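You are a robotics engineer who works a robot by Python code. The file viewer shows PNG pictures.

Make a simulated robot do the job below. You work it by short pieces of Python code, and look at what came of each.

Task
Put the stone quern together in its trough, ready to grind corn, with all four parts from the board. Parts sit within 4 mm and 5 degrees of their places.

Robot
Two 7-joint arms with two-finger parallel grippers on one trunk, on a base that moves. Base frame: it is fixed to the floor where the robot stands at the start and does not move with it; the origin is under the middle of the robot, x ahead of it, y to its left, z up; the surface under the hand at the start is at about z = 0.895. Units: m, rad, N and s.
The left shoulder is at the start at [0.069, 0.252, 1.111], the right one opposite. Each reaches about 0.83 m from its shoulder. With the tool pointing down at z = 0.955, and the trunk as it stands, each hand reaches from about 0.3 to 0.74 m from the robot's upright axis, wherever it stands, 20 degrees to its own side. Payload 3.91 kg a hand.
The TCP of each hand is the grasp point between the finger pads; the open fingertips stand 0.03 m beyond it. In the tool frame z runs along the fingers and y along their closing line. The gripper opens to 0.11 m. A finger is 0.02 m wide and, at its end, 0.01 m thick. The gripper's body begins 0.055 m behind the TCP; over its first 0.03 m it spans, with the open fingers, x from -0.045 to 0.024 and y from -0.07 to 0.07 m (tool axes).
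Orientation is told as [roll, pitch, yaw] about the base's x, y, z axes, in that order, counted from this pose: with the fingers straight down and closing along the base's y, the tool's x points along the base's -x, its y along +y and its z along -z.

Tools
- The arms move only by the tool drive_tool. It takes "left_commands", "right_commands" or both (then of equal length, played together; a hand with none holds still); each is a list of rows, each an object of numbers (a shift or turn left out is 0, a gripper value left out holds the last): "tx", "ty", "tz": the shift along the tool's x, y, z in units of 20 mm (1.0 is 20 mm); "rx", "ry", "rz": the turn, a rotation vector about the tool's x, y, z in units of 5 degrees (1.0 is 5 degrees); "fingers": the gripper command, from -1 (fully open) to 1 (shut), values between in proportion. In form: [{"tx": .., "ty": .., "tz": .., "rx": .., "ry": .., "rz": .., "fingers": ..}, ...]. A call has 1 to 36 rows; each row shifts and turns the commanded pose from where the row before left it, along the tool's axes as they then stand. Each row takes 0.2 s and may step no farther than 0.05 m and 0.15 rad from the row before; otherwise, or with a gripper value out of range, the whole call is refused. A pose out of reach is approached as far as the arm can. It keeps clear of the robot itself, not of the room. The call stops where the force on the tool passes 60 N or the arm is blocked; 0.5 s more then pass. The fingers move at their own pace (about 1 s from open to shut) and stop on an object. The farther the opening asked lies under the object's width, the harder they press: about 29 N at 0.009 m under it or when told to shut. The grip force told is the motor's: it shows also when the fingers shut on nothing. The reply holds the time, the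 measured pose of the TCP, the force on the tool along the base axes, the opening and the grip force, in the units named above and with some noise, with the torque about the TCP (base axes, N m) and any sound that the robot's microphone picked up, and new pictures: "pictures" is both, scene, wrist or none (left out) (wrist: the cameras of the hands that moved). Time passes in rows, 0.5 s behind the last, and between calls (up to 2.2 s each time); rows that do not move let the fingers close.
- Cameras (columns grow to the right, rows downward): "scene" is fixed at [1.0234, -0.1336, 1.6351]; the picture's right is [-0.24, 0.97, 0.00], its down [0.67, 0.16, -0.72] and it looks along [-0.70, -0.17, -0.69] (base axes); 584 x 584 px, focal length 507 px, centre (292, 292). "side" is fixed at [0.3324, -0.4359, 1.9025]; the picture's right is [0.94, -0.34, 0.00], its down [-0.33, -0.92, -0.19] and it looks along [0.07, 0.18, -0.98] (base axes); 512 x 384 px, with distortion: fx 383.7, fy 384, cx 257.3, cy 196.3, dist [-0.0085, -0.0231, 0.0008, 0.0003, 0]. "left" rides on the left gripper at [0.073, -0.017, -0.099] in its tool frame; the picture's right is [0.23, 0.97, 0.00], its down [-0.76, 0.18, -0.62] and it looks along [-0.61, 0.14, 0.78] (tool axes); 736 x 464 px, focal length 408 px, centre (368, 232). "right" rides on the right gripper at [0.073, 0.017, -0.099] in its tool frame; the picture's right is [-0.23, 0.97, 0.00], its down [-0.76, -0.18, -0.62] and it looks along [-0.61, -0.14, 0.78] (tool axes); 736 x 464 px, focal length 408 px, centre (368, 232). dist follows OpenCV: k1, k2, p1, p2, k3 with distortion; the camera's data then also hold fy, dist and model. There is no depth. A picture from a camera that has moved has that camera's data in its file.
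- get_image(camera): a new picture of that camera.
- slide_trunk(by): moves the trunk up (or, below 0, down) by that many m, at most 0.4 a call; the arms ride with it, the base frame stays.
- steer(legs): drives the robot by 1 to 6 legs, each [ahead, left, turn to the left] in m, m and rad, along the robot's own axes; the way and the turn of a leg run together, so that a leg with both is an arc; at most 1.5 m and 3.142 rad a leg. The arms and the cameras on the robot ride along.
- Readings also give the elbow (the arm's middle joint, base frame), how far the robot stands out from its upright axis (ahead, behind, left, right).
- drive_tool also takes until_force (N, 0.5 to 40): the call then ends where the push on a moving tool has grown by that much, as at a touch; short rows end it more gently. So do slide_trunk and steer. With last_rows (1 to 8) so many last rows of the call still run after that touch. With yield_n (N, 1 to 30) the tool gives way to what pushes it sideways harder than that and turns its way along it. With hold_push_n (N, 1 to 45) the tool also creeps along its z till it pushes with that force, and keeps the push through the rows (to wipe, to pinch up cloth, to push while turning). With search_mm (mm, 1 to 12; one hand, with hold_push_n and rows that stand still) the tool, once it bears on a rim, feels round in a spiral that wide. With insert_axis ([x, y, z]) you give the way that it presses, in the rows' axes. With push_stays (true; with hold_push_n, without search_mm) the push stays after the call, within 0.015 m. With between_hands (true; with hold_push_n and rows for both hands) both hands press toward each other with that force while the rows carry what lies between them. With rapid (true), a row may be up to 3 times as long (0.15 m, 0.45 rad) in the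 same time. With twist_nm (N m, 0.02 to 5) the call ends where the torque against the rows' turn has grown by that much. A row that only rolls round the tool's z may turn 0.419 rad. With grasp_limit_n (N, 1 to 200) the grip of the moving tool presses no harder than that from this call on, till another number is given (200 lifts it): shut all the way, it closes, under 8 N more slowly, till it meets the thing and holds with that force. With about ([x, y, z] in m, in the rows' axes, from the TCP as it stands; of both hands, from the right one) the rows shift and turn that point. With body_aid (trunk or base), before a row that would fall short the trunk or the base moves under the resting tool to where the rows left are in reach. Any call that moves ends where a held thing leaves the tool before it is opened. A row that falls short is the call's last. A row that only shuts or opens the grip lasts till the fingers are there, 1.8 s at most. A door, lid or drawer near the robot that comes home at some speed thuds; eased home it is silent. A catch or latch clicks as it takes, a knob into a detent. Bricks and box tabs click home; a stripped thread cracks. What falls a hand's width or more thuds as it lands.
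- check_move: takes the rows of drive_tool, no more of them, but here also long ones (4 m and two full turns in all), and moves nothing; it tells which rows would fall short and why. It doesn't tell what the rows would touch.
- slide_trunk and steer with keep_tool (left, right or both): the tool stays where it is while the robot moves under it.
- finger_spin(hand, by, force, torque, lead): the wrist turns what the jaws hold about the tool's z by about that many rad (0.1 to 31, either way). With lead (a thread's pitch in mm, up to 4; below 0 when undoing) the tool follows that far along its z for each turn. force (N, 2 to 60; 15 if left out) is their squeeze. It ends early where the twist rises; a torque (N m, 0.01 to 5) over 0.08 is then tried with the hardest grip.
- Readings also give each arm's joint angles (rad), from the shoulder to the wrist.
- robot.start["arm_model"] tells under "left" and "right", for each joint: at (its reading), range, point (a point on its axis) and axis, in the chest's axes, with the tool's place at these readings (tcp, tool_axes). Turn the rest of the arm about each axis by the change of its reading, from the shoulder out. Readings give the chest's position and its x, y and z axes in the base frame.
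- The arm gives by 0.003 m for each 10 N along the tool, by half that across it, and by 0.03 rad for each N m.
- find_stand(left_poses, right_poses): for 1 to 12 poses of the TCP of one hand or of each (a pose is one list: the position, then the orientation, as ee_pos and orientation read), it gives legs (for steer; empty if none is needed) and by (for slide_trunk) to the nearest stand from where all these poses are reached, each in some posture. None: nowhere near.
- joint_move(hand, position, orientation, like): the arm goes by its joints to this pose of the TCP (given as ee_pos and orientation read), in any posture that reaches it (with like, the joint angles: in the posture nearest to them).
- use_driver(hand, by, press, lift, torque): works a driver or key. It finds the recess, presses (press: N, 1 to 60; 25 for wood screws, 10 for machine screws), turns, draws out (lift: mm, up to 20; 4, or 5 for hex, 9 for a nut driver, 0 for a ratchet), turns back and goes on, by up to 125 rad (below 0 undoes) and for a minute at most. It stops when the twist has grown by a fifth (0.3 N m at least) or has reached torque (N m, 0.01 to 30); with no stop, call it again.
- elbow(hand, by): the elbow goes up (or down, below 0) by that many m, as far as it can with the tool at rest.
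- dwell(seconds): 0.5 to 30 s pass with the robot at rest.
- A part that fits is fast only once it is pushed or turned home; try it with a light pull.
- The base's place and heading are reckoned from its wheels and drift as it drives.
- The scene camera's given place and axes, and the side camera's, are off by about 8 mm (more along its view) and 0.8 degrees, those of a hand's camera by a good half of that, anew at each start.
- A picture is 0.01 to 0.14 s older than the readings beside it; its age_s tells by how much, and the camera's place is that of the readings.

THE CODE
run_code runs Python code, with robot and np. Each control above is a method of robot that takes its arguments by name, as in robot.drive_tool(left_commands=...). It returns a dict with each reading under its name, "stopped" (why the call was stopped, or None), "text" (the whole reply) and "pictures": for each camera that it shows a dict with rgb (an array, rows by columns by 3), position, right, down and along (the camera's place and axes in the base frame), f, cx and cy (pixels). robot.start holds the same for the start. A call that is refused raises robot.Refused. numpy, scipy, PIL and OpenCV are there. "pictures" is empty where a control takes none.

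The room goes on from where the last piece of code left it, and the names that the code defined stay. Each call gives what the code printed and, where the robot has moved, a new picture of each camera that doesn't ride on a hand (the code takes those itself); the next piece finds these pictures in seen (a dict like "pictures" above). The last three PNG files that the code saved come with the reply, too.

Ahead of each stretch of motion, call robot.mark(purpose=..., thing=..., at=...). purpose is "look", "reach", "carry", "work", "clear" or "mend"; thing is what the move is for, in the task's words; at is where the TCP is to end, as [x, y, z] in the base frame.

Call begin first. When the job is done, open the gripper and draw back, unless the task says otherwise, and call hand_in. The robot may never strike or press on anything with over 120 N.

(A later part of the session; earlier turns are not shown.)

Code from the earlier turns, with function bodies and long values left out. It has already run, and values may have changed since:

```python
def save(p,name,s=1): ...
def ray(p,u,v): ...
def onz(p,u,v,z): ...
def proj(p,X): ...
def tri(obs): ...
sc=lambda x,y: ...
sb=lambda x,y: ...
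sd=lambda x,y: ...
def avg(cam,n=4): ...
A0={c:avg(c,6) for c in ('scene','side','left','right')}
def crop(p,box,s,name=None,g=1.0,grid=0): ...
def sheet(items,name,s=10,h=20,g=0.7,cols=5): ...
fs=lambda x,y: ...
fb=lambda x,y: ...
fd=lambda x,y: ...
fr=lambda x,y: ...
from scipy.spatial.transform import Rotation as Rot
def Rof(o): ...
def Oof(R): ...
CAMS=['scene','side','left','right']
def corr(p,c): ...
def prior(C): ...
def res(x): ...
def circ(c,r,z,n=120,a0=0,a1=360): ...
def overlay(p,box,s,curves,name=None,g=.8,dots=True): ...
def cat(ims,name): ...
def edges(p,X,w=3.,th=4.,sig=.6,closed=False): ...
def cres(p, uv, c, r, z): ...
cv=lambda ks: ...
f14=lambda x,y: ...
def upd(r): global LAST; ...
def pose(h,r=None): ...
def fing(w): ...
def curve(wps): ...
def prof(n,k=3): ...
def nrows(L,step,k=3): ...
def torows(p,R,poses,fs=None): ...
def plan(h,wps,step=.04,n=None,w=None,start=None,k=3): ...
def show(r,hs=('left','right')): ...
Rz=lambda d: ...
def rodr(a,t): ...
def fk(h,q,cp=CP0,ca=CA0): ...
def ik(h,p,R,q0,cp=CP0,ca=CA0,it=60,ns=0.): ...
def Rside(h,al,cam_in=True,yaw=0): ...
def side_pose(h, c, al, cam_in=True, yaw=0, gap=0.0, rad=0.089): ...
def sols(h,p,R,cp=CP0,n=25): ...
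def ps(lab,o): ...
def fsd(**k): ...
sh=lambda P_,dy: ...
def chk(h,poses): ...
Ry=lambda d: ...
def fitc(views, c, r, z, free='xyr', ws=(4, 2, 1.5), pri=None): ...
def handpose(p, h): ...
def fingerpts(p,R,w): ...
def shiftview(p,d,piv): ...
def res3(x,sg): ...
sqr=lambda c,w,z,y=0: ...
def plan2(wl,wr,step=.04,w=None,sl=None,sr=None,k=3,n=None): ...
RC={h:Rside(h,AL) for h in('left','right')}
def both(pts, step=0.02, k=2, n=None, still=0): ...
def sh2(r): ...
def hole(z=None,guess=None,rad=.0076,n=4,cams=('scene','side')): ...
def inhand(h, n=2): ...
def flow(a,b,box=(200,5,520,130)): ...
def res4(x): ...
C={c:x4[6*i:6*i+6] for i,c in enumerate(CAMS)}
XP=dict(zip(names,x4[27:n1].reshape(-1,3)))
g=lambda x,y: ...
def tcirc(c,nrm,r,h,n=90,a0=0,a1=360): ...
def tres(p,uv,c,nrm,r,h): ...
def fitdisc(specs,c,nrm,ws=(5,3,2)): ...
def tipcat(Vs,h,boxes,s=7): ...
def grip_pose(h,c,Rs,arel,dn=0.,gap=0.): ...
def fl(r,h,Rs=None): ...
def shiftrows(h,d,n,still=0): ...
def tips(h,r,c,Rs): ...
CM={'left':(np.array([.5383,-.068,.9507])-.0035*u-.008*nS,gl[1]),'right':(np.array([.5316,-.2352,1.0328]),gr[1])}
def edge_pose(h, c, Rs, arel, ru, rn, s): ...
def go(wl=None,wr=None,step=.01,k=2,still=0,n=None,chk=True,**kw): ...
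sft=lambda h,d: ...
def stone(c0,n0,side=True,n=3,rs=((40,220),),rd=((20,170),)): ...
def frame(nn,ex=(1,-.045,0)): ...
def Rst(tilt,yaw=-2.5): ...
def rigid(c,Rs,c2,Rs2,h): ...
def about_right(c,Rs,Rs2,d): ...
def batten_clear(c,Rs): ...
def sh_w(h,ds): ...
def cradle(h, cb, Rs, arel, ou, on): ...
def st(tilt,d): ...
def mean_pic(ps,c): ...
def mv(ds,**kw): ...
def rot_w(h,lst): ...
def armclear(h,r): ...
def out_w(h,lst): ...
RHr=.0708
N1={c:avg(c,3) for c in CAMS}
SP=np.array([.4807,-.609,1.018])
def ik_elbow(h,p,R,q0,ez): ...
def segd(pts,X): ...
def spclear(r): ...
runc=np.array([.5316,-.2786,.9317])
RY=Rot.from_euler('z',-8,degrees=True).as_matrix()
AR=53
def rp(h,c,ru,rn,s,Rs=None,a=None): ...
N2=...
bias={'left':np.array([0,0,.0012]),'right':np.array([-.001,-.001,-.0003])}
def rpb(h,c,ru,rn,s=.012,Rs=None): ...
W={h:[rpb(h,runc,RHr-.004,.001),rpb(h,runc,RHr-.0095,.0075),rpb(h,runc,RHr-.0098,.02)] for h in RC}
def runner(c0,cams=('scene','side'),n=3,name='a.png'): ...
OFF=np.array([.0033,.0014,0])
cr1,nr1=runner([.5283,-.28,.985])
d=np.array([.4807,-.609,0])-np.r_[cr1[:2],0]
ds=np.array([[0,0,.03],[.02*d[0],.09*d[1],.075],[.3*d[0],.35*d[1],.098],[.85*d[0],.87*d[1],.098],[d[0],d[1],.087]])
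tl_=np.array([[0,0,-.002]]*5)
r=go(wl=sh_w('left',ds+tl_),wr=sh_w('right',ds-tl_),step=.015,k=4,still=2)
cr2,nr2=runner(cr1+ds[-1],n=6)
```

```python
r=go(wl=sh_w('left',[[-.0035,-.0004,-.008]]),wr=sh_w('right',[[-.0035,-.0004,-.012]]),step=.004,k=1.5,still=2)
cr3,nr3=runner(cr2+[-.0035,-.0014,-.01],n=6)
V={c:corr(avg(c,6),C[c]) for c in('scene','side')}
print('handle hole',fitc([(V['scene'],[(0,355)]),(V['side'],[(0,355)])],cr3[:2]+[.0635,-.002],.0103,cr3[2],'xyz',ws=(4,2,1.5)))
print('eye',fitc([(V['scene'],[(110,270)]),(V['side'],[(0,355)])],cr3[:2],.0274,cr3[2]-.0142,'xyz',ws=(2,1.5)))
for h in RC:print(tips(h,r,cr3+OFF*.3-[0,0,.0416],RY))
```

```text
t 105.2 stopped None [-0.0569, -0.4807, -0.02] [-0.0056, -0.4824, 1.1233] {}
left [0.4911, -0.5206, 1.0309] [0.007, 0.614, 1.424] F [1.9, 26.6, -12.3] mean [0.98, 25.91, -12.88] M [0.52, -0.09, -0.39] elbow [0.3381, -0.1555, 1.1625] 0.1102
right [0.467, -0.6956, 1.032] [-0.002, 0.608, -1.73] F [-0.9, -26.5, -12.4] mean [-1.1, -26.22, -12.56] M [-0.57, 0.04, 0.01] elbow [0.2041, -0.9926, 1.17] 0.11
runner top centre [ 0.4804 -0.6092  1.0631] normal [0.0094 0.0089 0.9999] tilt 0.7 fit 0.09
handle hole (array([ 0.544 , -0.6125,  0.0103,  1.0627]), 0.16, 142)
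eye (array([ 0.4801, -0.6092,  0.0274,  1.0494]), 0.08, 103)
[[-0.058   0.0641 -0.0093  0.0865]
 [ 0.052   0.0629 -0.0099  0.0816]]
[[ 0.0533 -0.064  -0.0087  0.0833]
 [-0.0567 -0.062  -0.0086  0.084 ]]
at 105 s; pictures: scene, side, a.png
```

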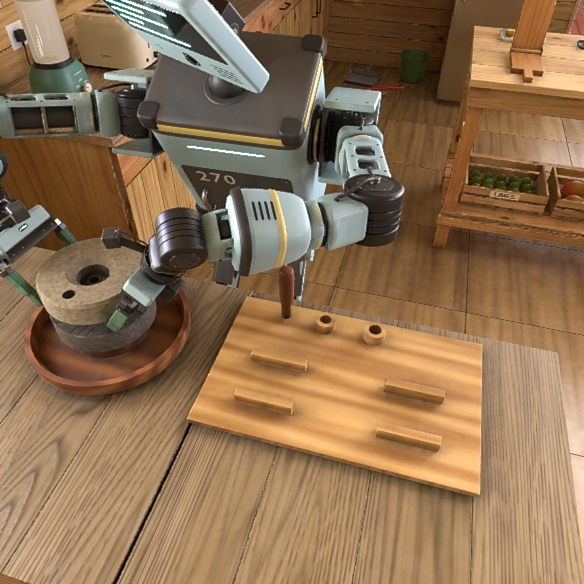

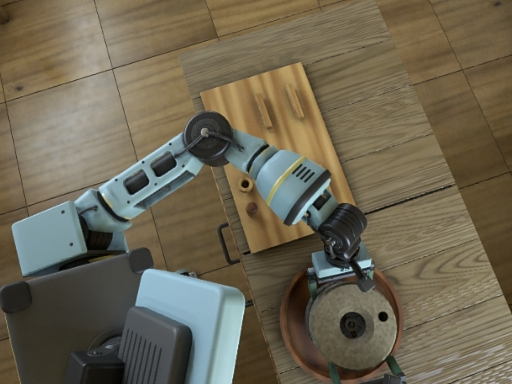

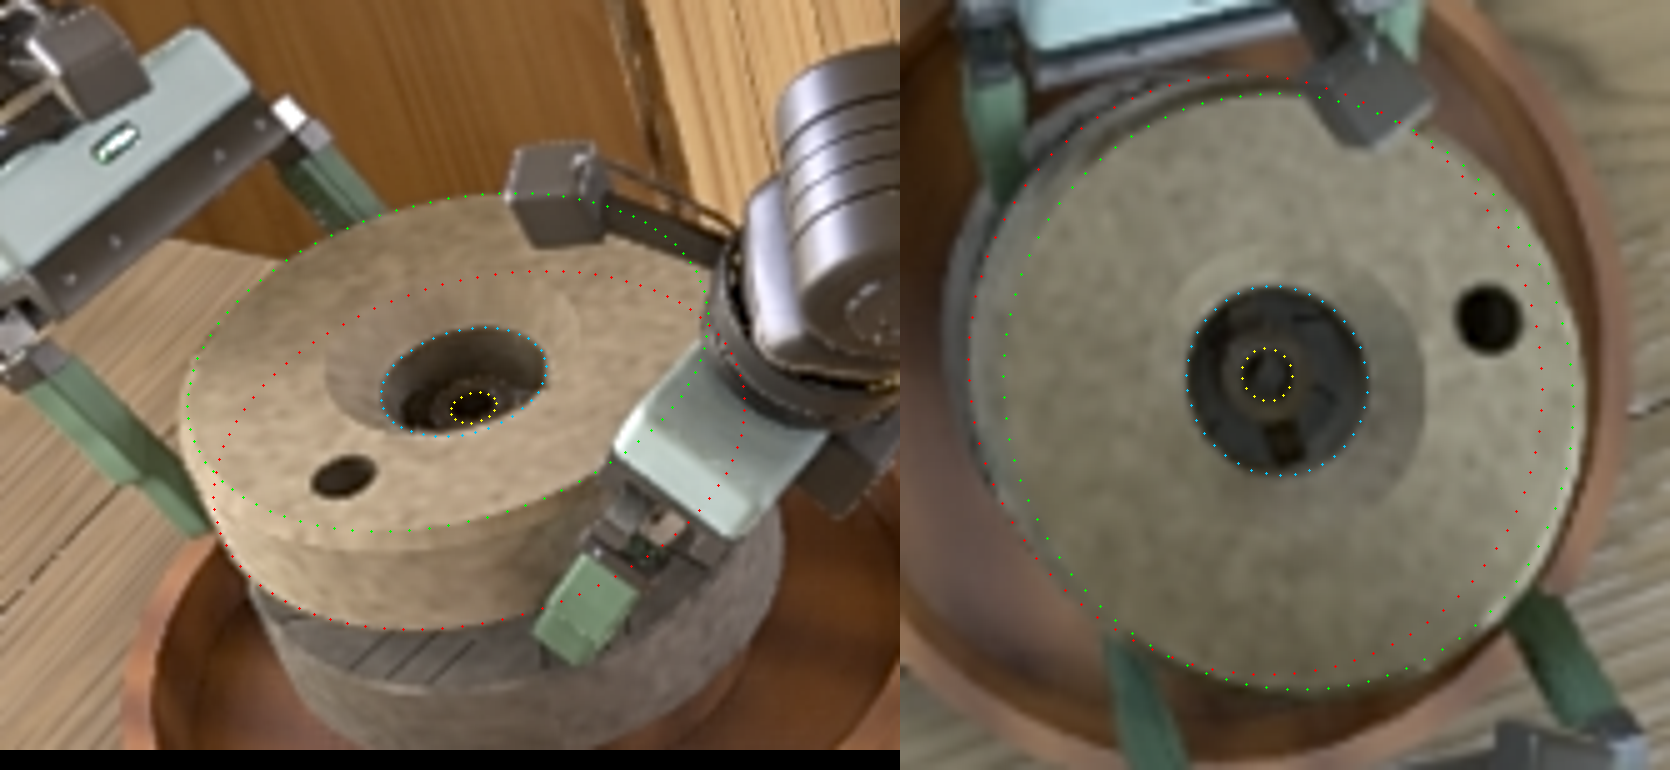

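```python
r=mv([[.0005,.0002,-.0205]],step=.004,k=2,still=2)
cr4,nr4=runner(cr3+[.0005,0,-.02],n=4)
for h in RC:print(tips(h,r,cr4+OFF*.3-[0,0,.0416],RY),CM[h][0]-pose(h)[0])
```

```text
t 107.1 stopped None [-0.0569, -0.4807, -0.02] [-0.0058, -0.4808, 1.1232] {}
left [0.4923, -0.5214, 1.0147] [-0.006, 0.619, 1.417] F [1.7, 26.2, -2.7] mean [1.71, 26.41, -3.82] M [0.45, -0.19, -0.39] elbow [0.3386, -0.155, 1.1532] 0.1102
right [0.4676, -0.6954, 1.0147] [0.008, 0.612, -1.723] F [0.4, -23.9, -7.0] mean [1.69, -24.72, -6.84] M [-0.48, -0.09, 0.0] elbow [0.2068, -0.9983, 1.1606] 0.11
runner top centre [ 0.481  -0.6089  1.0472] normal [-0.0021  0.0102  0.9999] tilt 0.6 fit 0.06
[[-0.0571  0.063  -0.01    0.085 ]
 [ 0.0529  0.0618 -0.0095  0.0814]] [-0.0014 -0.0086  0.0033]
[[ 0.0534 -0.064  -0.0095  0.0833]
 [-0.0566 -0.0621 -0.0103  0.084 ]] [0.0001 0.0069 0.0018]
at 107 s; pictures: scene, side, a.png
```

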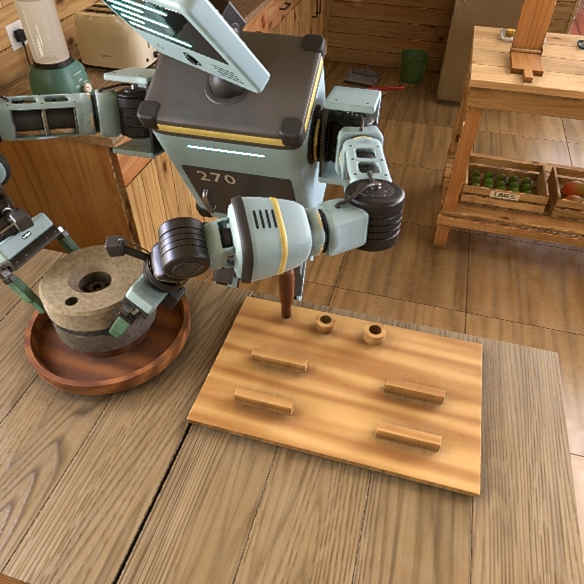

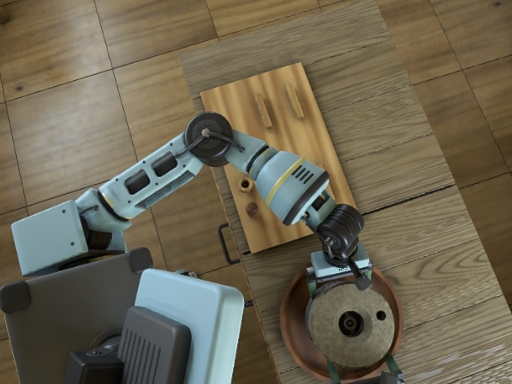

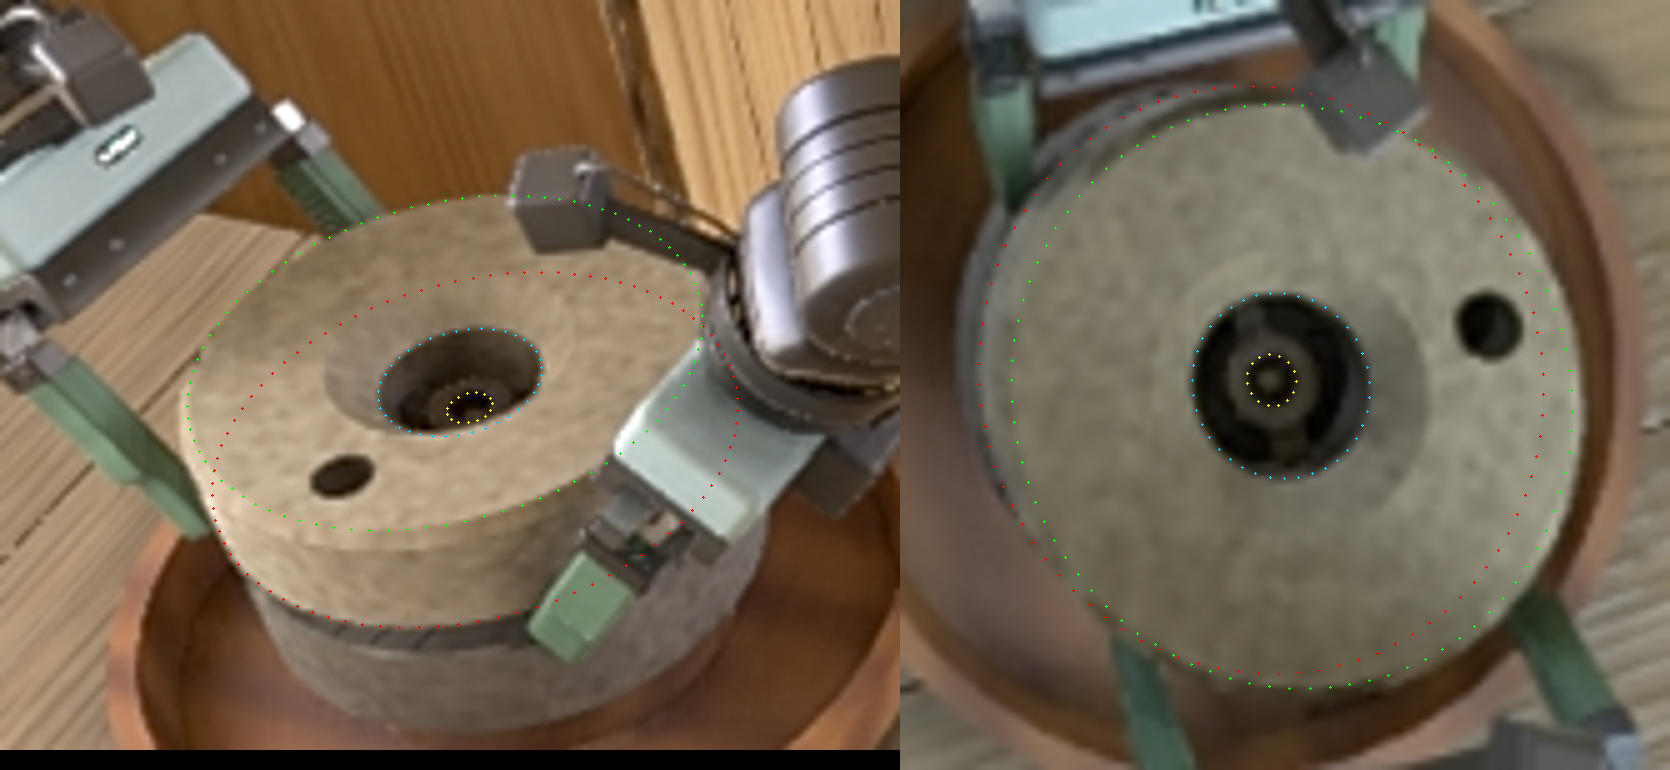

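```python
lst=[(.008,-.003),(.017,-.009),(.024,-.0105)]
r=go(wl=out_w('left',lst),wr=out_w('right',lst),step=.002,k=1.5,still=0)
cr5,nr5=runner(cr4+[0,0,-.015],n=4)
for h in RC:print(tips(h,r,cr5+OFF*.3-[0,0,.0416],RY),CM[h][0]-pose(h)[0])
```

```text
t 110.4 stopped None [-0.0569, -0.4807, -0.02] [-0.0061, -0.4815, 1.1238] {}
left [0.4926, -0.5064, 1.0073] [-0.004, 0.647, 1.423] F [-0.2, 0.2, 0.1] mean None M [0.0, 0.0, 0.02] elbow [0.3354, -0.1346, 1.1455] 0.1101
right [0.4639, -0.7097, 1.0078] [0.007, 0.637, -1.715] F [0.4, 0.1, 0.3] mean None M [0.01, -0.03, -0.03] elbow [0.1979, -1.0019, 1.1505] 0.1099
runner top centre [ 0.4798 -0.6097  1.0339] normal [-0.0026  0.0075  1.    ] tilt 0.5 fit 0.06
[[-0.0578  0.0781 -0.0034  0.0972]
 [ 0.0522  0.0775 -0.003   0.0935]] [0.0016 0.0001 0.0002]
[[ 0.0525 -0.0767 -0.0026  0.093 ]
 [-0.0575 -0.0757 -0.0032  0.0951]] [ 0.0005 -0.0025 -0.0018]
at 110 s; pictures: scene, side, a.png
```

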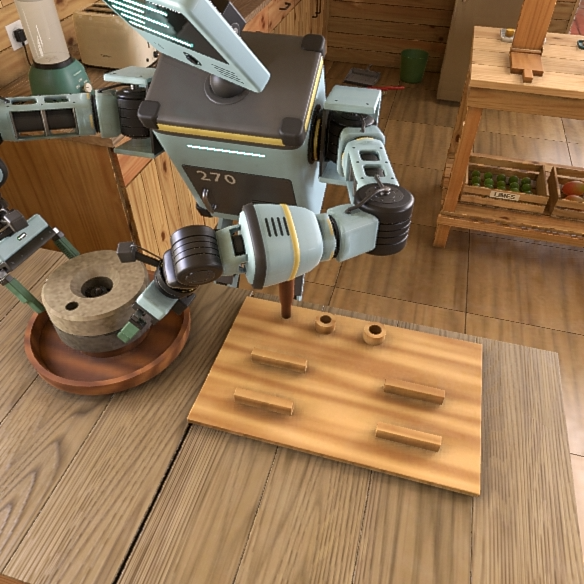

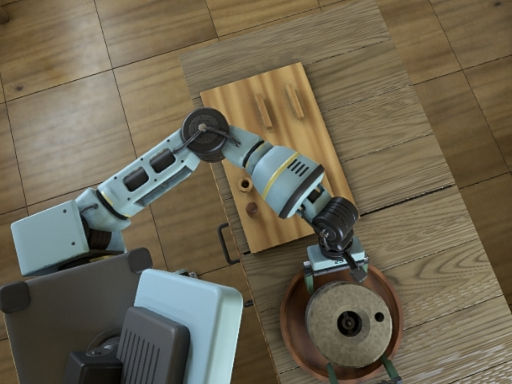

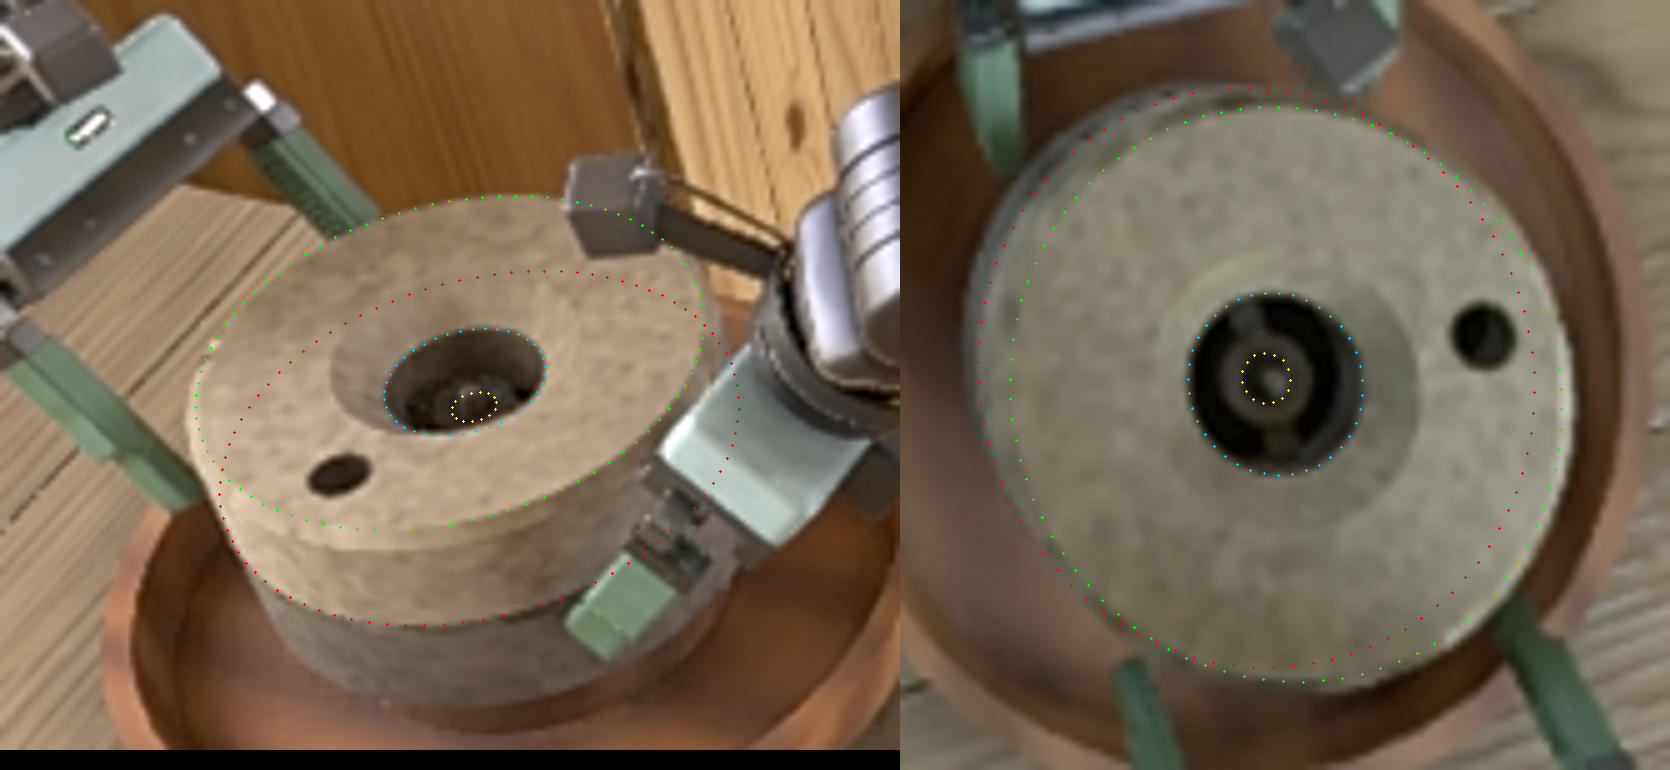

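```python
V={c:corr(avg(c,6),C[c]) for c in('scene','side')}
hh_,_,_=fitc([(V['scene'],[(0,355)]),(V['side'],[(0,355)])],[.543,-.616],.0103,1.0335,'xyz',ws=(4,2,1.5));print('hole',hh_)
Ss=mean_pic([A0['scene'],N1['scene'],N2['scene']],'scene');Ds=corr(A0['side'],C['side'])
top,_=tri([(Ss,265+288/14,255+205/14),(Ds,190+246/4,50+632/4)]);print('top',top,'foot',onz(Ss,265+292/14,255+850/14,.9062))
hp=top[:2]
cv_=[circ(hp,.0095,.9092,24),circ(hp,.0095,.936,24),circ(hp,.0135,1.0,24),circ(hp,.012,1.025,24),circ(hp,.009,1.03,24)]
cat([overlay(Ss,(268,258,304,324),14,cv_,None,.7),overlay(corr(A0['right'],C['right']),(480,45,580,135),9,cv_,None,.7)],'a.png')
def Raz(az,al):return Rot.from_euler('z',az+90,degrees=True).as_matrix()@Rside('left',al)
HP=np.r_[hp,1.0]+OFF
for az1,az2 in((-75,-55),(-60,-60)):
    seq=[(CM['left'][0]+[.005,.03,.09],CM['left'][1]),(HP+[0,0,.085],Raz(az1,55)),(HP,Raz(az1,55)),(HP+[.02,-.04,.12],Raz(az1,55)),(np.r_[hh_[:2],1.15],Raz(az2,55)),(np.r_[hh_[:2],1.095],Raz(az2,55))]
    print(az1,az2,robot.check_move(left_commands=torows(*CM['left'],seq))['text'])
    q=r['left_joint angles'];cp=np.array(r['chest position']);ca=np.array(r['chest axes']).T
    for p,R in seq:q,e,pts,mg=ik('left',p,R,q,cp,ca,ns=.3);print('  ',np.round(q,2),round(e,4),round(mg,2),np.round(pts[3],2))
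```

```text
hole [ 0.5434 -0.6166  0.0103  1.0341]
top [ 0.3655 -0.2951  1.0301] foot [ 0.3639 -0.2954  0.9062]
-75 -55 every row is in reach
   [ 2.23  0.41 -1.4   1.37 -1.06  1.33 -0.7 ] 0.0 0.68 [ 0.33 -0.13  1.17]
   [ 2.14  1.14 -1.22  2.18 -1.18  1.29 -0.2 ] 0.0 0.33 [0.19 0.06 1.14]
   [ 1.91  1.19 -1.24  2.26 -1.36  1.15 -0.24] 0.0 0.26 [0.17 0.06 1.1 ]
   [ 2.16  0.95 -1.14  2.07 -1.21  1.37 -0.1 ] 0.0 0.45 [0.23 0.02 1.14]
   [ 2.35 -0.02 -1.37  1.05 -1.53  1.27  0.19] 0.0 0.38 [ 0.33 -0.27  1.21]
   [ 2.26  0.02 -1.41  1.16 -1.6   1.19  0.24] 0.0 0.42 [ 0.34 -0.26  1.18]
-60 -60 every row is in reach
   [ 2.23  0.41 -1.4   1.37 -1.06  1.33 -0.7 ] 0.0 0.68 [ 0.33 -0.13  1.17]
   [ 2.17  1.16 -1.22  2.27 -1.34  1.27  0.15] 0.0 0.24 [0.18 0.06 1.14]
   [ 1.92  1.2  -1.24  2.35 -1.56  1.13  0.13] 0.0 0.16 [0.17 0.07 1.1 ]
   [ 2.17  0.96 -1.13  2.16 -1.36  1.37  0.24] 0.0 0.36 [0.23 0.02 1.15]
   [ 2.33 -0.03 -1.34  1.02 -1.5   1.28  0.07] 0.0 0.38 [ 0.33 -0.27  1.21]
   [ 2.25  0.02 -1.4   1.13 -1.55  1.19  0.12] 0.0 0.42 [ 0.34 -0.26  1.18]
at 110 s; pictures: scene, side, a.png
```

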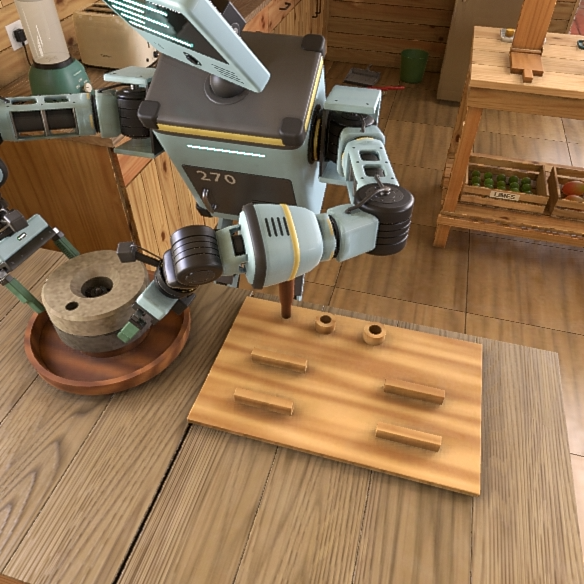

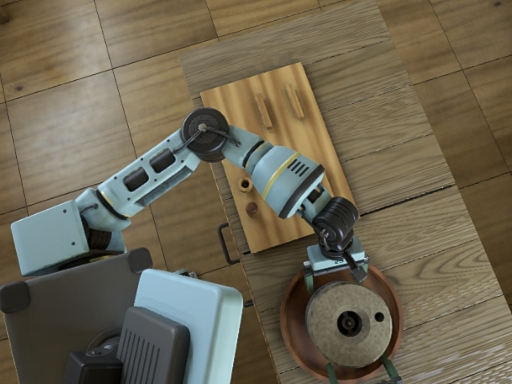

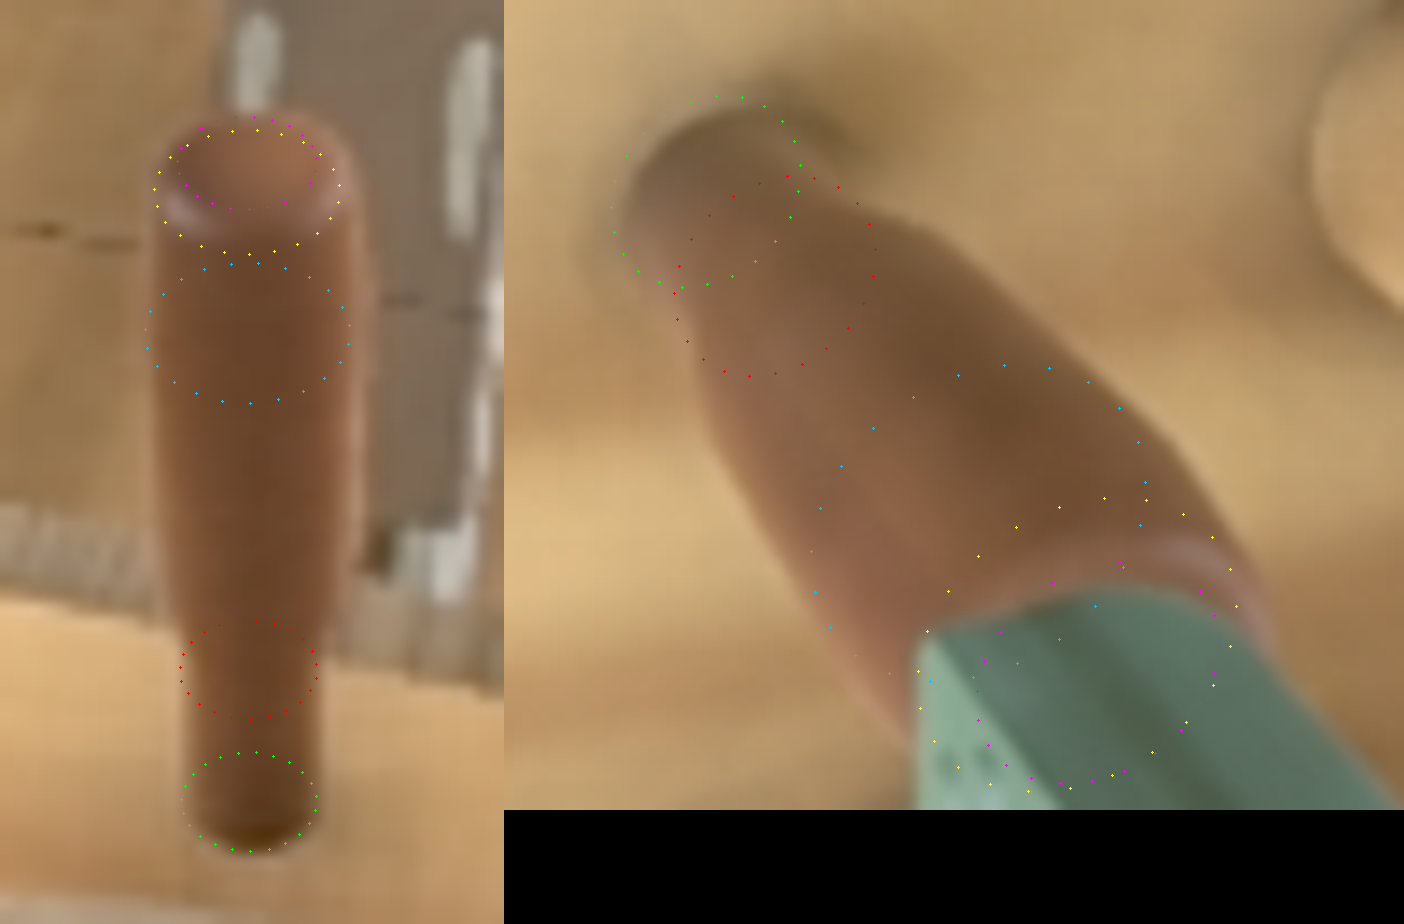

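```python
robot.mark(purpose='clear',thing='runner stone',at=[.455,-.78,1.12])
r=go(wl=out_w('left',[(.008,.03),(.025,.085)]),wr=out_w('right',[(.012,.035),(.07,.115)]),step=.03,k=2)
HP=np.array([.3655,-.2947,1.0])+[.002,.001,0];RG=Raz(-78,57)
robot.mark(purpose='reach',thing='handle',at=HP.tolist())
wl=[(np.array([.42,-.36,1.108]),Raz(-86,55)),(HP+[0,0,.082],RG)]
rows=plan('left',wl,step=.035,start=CM['left'],w=.06,k=2.5)
ck=robot.check_move(left_commands=rows)['text'];print(len(rows),ck)
if 'every row' in ck:
    r=upd(robot.drive_tool(left_commands=rows));CM['left']=wl[-1];show(r,['left']);print(CM['left'][0]-pose('left')[0])
    G1=avg('left',4);g1=corr(G1,C['left']);hq=HP[:2]
    overlay(g1,(220,0,520,300),4,[circ(hq,.0095,.909,24),circ(hq,.014,1.0,40),circ(hq,.009,1.03,24)],'a.png',.7)
```

```text
t 112.3 stopped None [-0.0569, -0.4807, -0.02] [-0.0072, -0.4809, 1.1259] {}
left [0.4965, -0.4812, 1.0903] [-0.002, 0.648, 1.426] F [-0.6, -0.1, 0.3] mean None M [0.02, 0.03, -0.01] elbow [0.3256, -0.1319, 1.1851] 0.1101
right [0.4526, -0.7783, 1.1231] [0.007, 0.637, -1.715] F [-0.5, -0.1, -0.4] mean None M [-0.01, -0.01, 0.0] elbow [0.1696, -1.0163, 1.1828] 0.1099
9 every row is in reach
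t 114.6 stopped None base [-0.0569, -0.4807, -0.02] chest [-0.0072, -0.481, 1.1255]
left [0.3656, -0.2935, 1.0803] [-0.005, 0.574, 1.781] F [1.0, -0.6, -0.6] M [-0.03, 0.01, 0.0] open 0.0605 0.0 elbow [0.1771, 0.057, 1.1746] q [2.426, 1.145, -1.564, 2.169, -1.096, 1.208, -0.3]
[ 0.0019 -0.0002  0.0017]
at 115 s; pictures: scene, side, a.png
```

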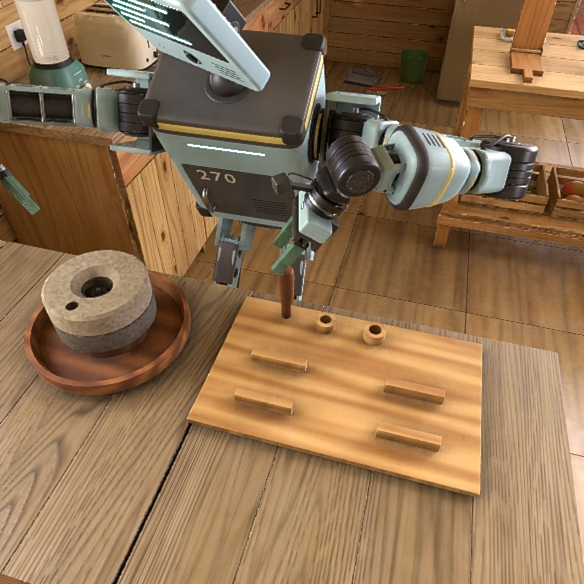

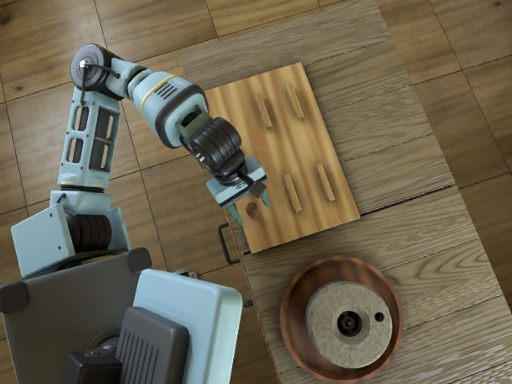

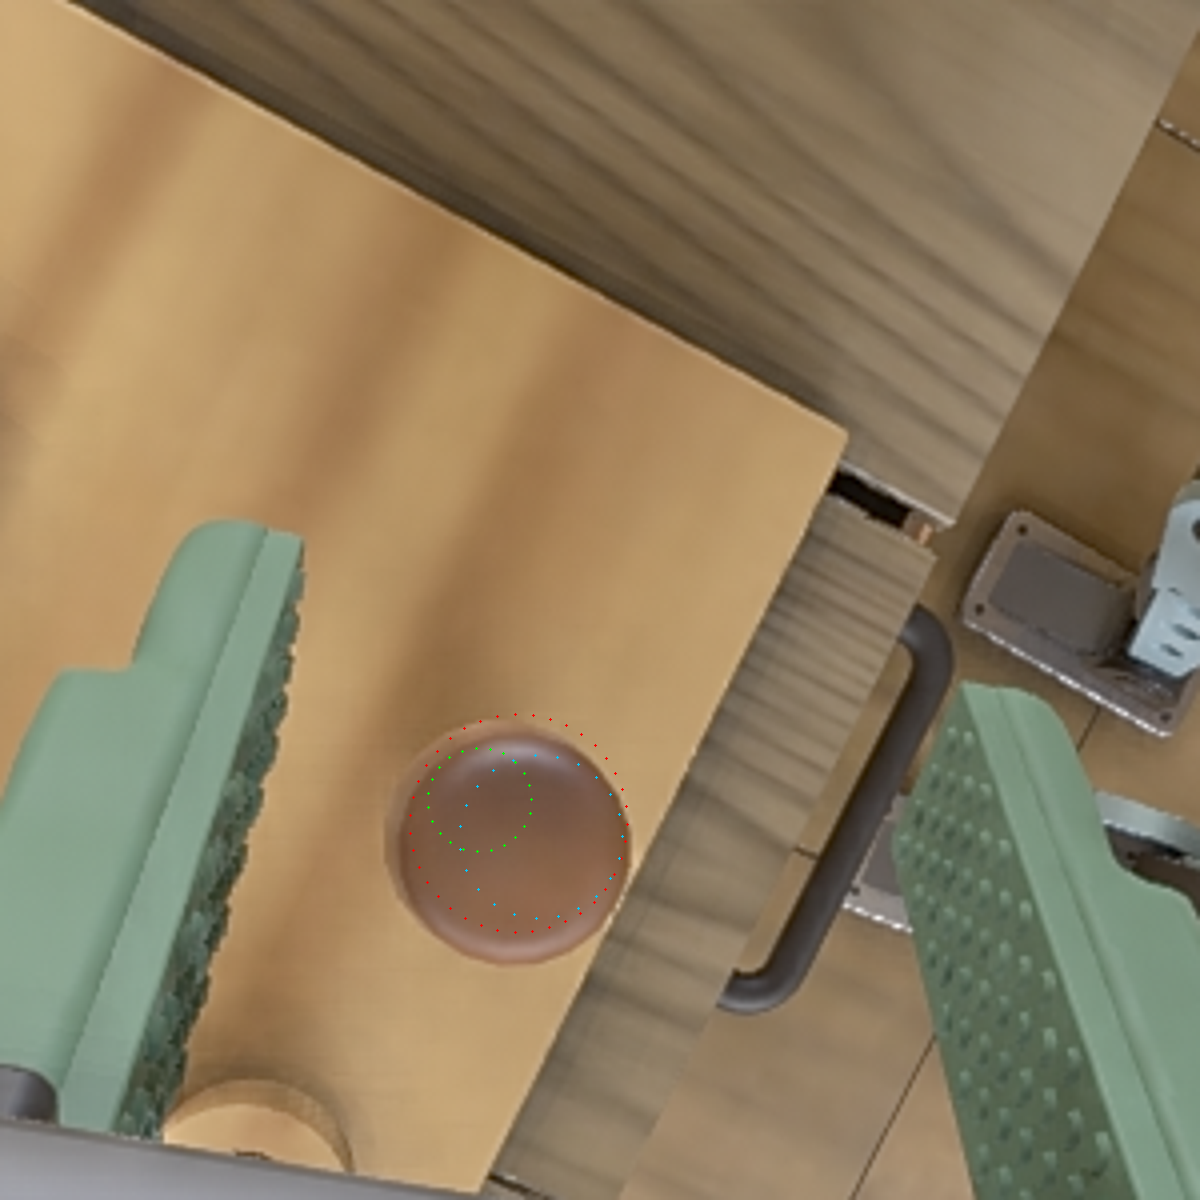

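```python
pg,Rg=handpose(G1,'left');ht=onz(g1,220+516/4,848/4,1.025);print(ht,pg,pose('left')[0],'corner',onz(g1,220+849/4,432/4,.9062),XP['c4'])
d=np.r_[ht[:2]-pg[:2],1.0-pg[2]]
wl=[(CM['left'][0]+[d[0],d[1],-.03],RG),(CM['left'][0]+d,RG)]
rows=plan('left',wl,step=.022,start=CM['left'],w=.046,k=2)
r=upd(robot.drive_tool(left_commands=rows));CM['left']=wl[-1];show(r,['left'])
G2=avg('left',3);g2=corr(G2,C['left']);pg2,Rg2=handpose(G2,'left');hq=pg2[:2];print(pg2)
overlay(g2,(220,60,520,340),4,[circ(hq,.0095,.909,24),circ(hq,.014,1.0,40),circ(hq,.013,1.025,40)]+fingerpts(pg2,Rg2,.046),'a.png',.7)
```

```text
[ 0.3691 -0.2914  1.025 ] [ 0.3653 -0.2933  1.0799] [ 0.3656 -0.2935  1.0803] corner [ 0.3311 -0.3835  0.9062] [ 0.3297 -0.3876  0.906 ]
t 116.1 stopped None base [-0.0569, -0.4807, -0.02] chest [-0.0063, -0.4814, 1.125]
left [0.3682, -0.2932, 1.0014] [-0.005, 0.574, 1.781] F [0.5, -0.8, 0.2] M [0.04, -0.03, -0.02] open 0.0463 0.1 elbow [0.175, 0.0625, 1.1484] q [2.3, 1.18, -1.67, 2.231, -1.255, 1.058, -0.335]
[ 0.3679 -0.2916  1.0026]
at 116 s; pictures: scene, side, a.png
```

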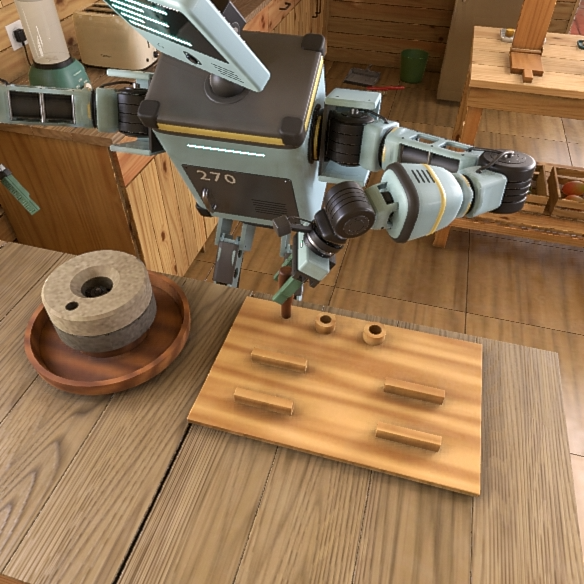

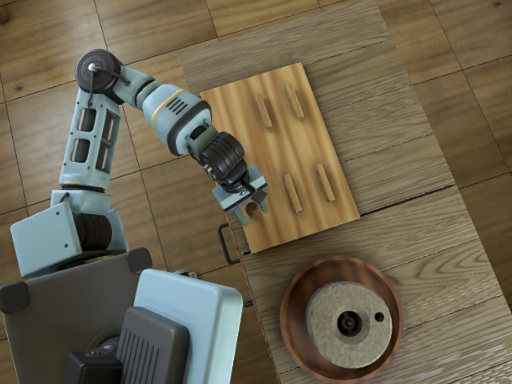

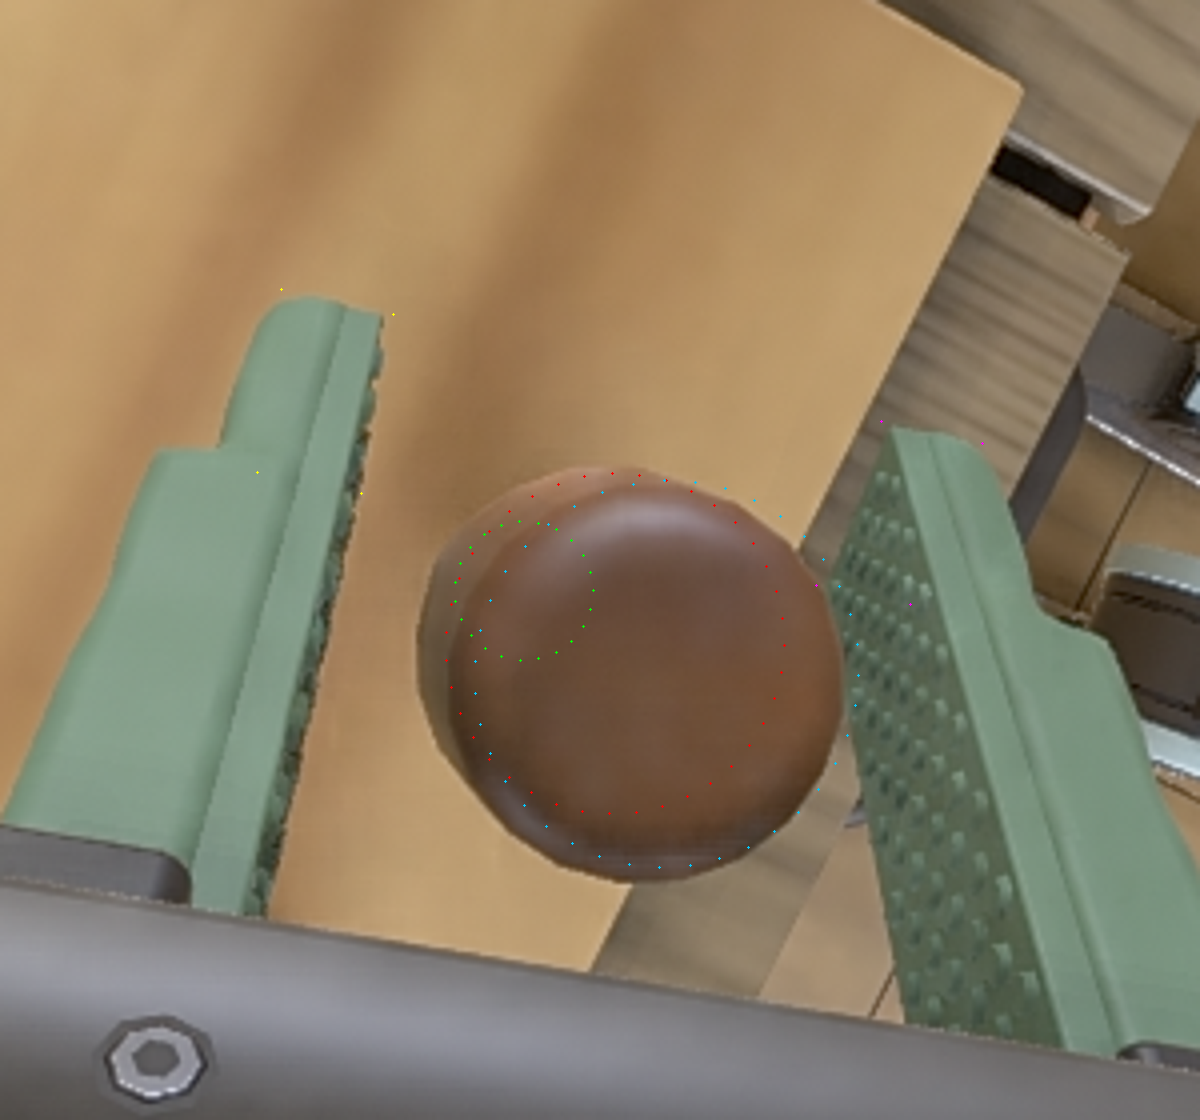

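```python
r=upd(robot.drive_tool(left_commands=[dict(ty=-.06,fingers=fing(.04)),dict(fingers=1.)]));show(r,['left'])
CM['left']=(CM['left'][0]+RG@[0,-.0012,0],RG);zg=pose('left')[0][2]
G3=avg('left',3)
RI=Raz(-60,57);fw_=np.array([np.cos(np.radians(-60)),np.sin(np.radians(-60)),0]);HI=np.array([.5434,-.6166,1.0341+.0955+.008])
robot.mark(purpose='carry',thing='handle',at=(HI-[0,0,.036]).tolist())
if .022<r['left_opening']<.034:
    r=go(wl=[(CM['left'][0]+[0,0,.035],RG),(np.array([.40,-.36,1.125]),Raz(-73,57)),(np.array([.47,-.49,1.158]),Raz(-65,57)),(HI-.045*fw_+[0,0,.008],RI)],step=.035,k=3)
    G4=avg('left',4);g4=corr(G4,C['left']);pg4,Rg4=handpose(G4,'left');print(pg4,Oof(Rg4))
    overlay(g4,(180,0,560,340),3,[circ(hh_,.0103,1.034,30),circ(pg4,.0135,pg4[2]+.0235,40),circ(cr5,.0274,1.0197,40)],'a.png',.7)
    cat([crop(G3,(280,130,460,300),4,None,.7),crop(G4,(280,130,460,300),4,None,.7)],'b.png')
```

```text
t 117.0 stopped None base [-0.0569, -0.4807, -0.02] chest [-0.0063, -0.4814, 1.125]
left [0.3707, -0.2929, 1.0013] [-0.005, 0.574, 1.781] F [0.8, -0.6, 0.4] M [0.0, 0.0, 0.02] open 0.0285 28.8 elbow [0.1759, 0.0601, 1.1476] q [2.297, 1.176, -1.669, 2.225, -1.255, 1.058, -0.339]
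t 120.4 stopped None [-0.0569, -0.4807, -0.02] [-0.0063, -0.4818, 1.1235] {}
left [0.5192, -0.5802, 1.1464] [0.002, 0.577, 2.092] F [-0.3, 0.3, 0.1] mean None M [0.0, 0.01, 0.02] elbow [0.3225, -0.2247, 1.2499] 0.0285
right [0.4525, -0.7781, 1.1233] [0.006, 0.635, -1.714] F [0.4, -0.6, 0.8] mean None M [-0.01, -0.02, 0.0] elbow [0.1706, -1.0171, 1.1816] 0.1099
[ 0.5189 -0.5791  1.1467] [0.0019 0.5772 2.0917]
at 120 s; pictures: scene, side, a.png, b.png
```

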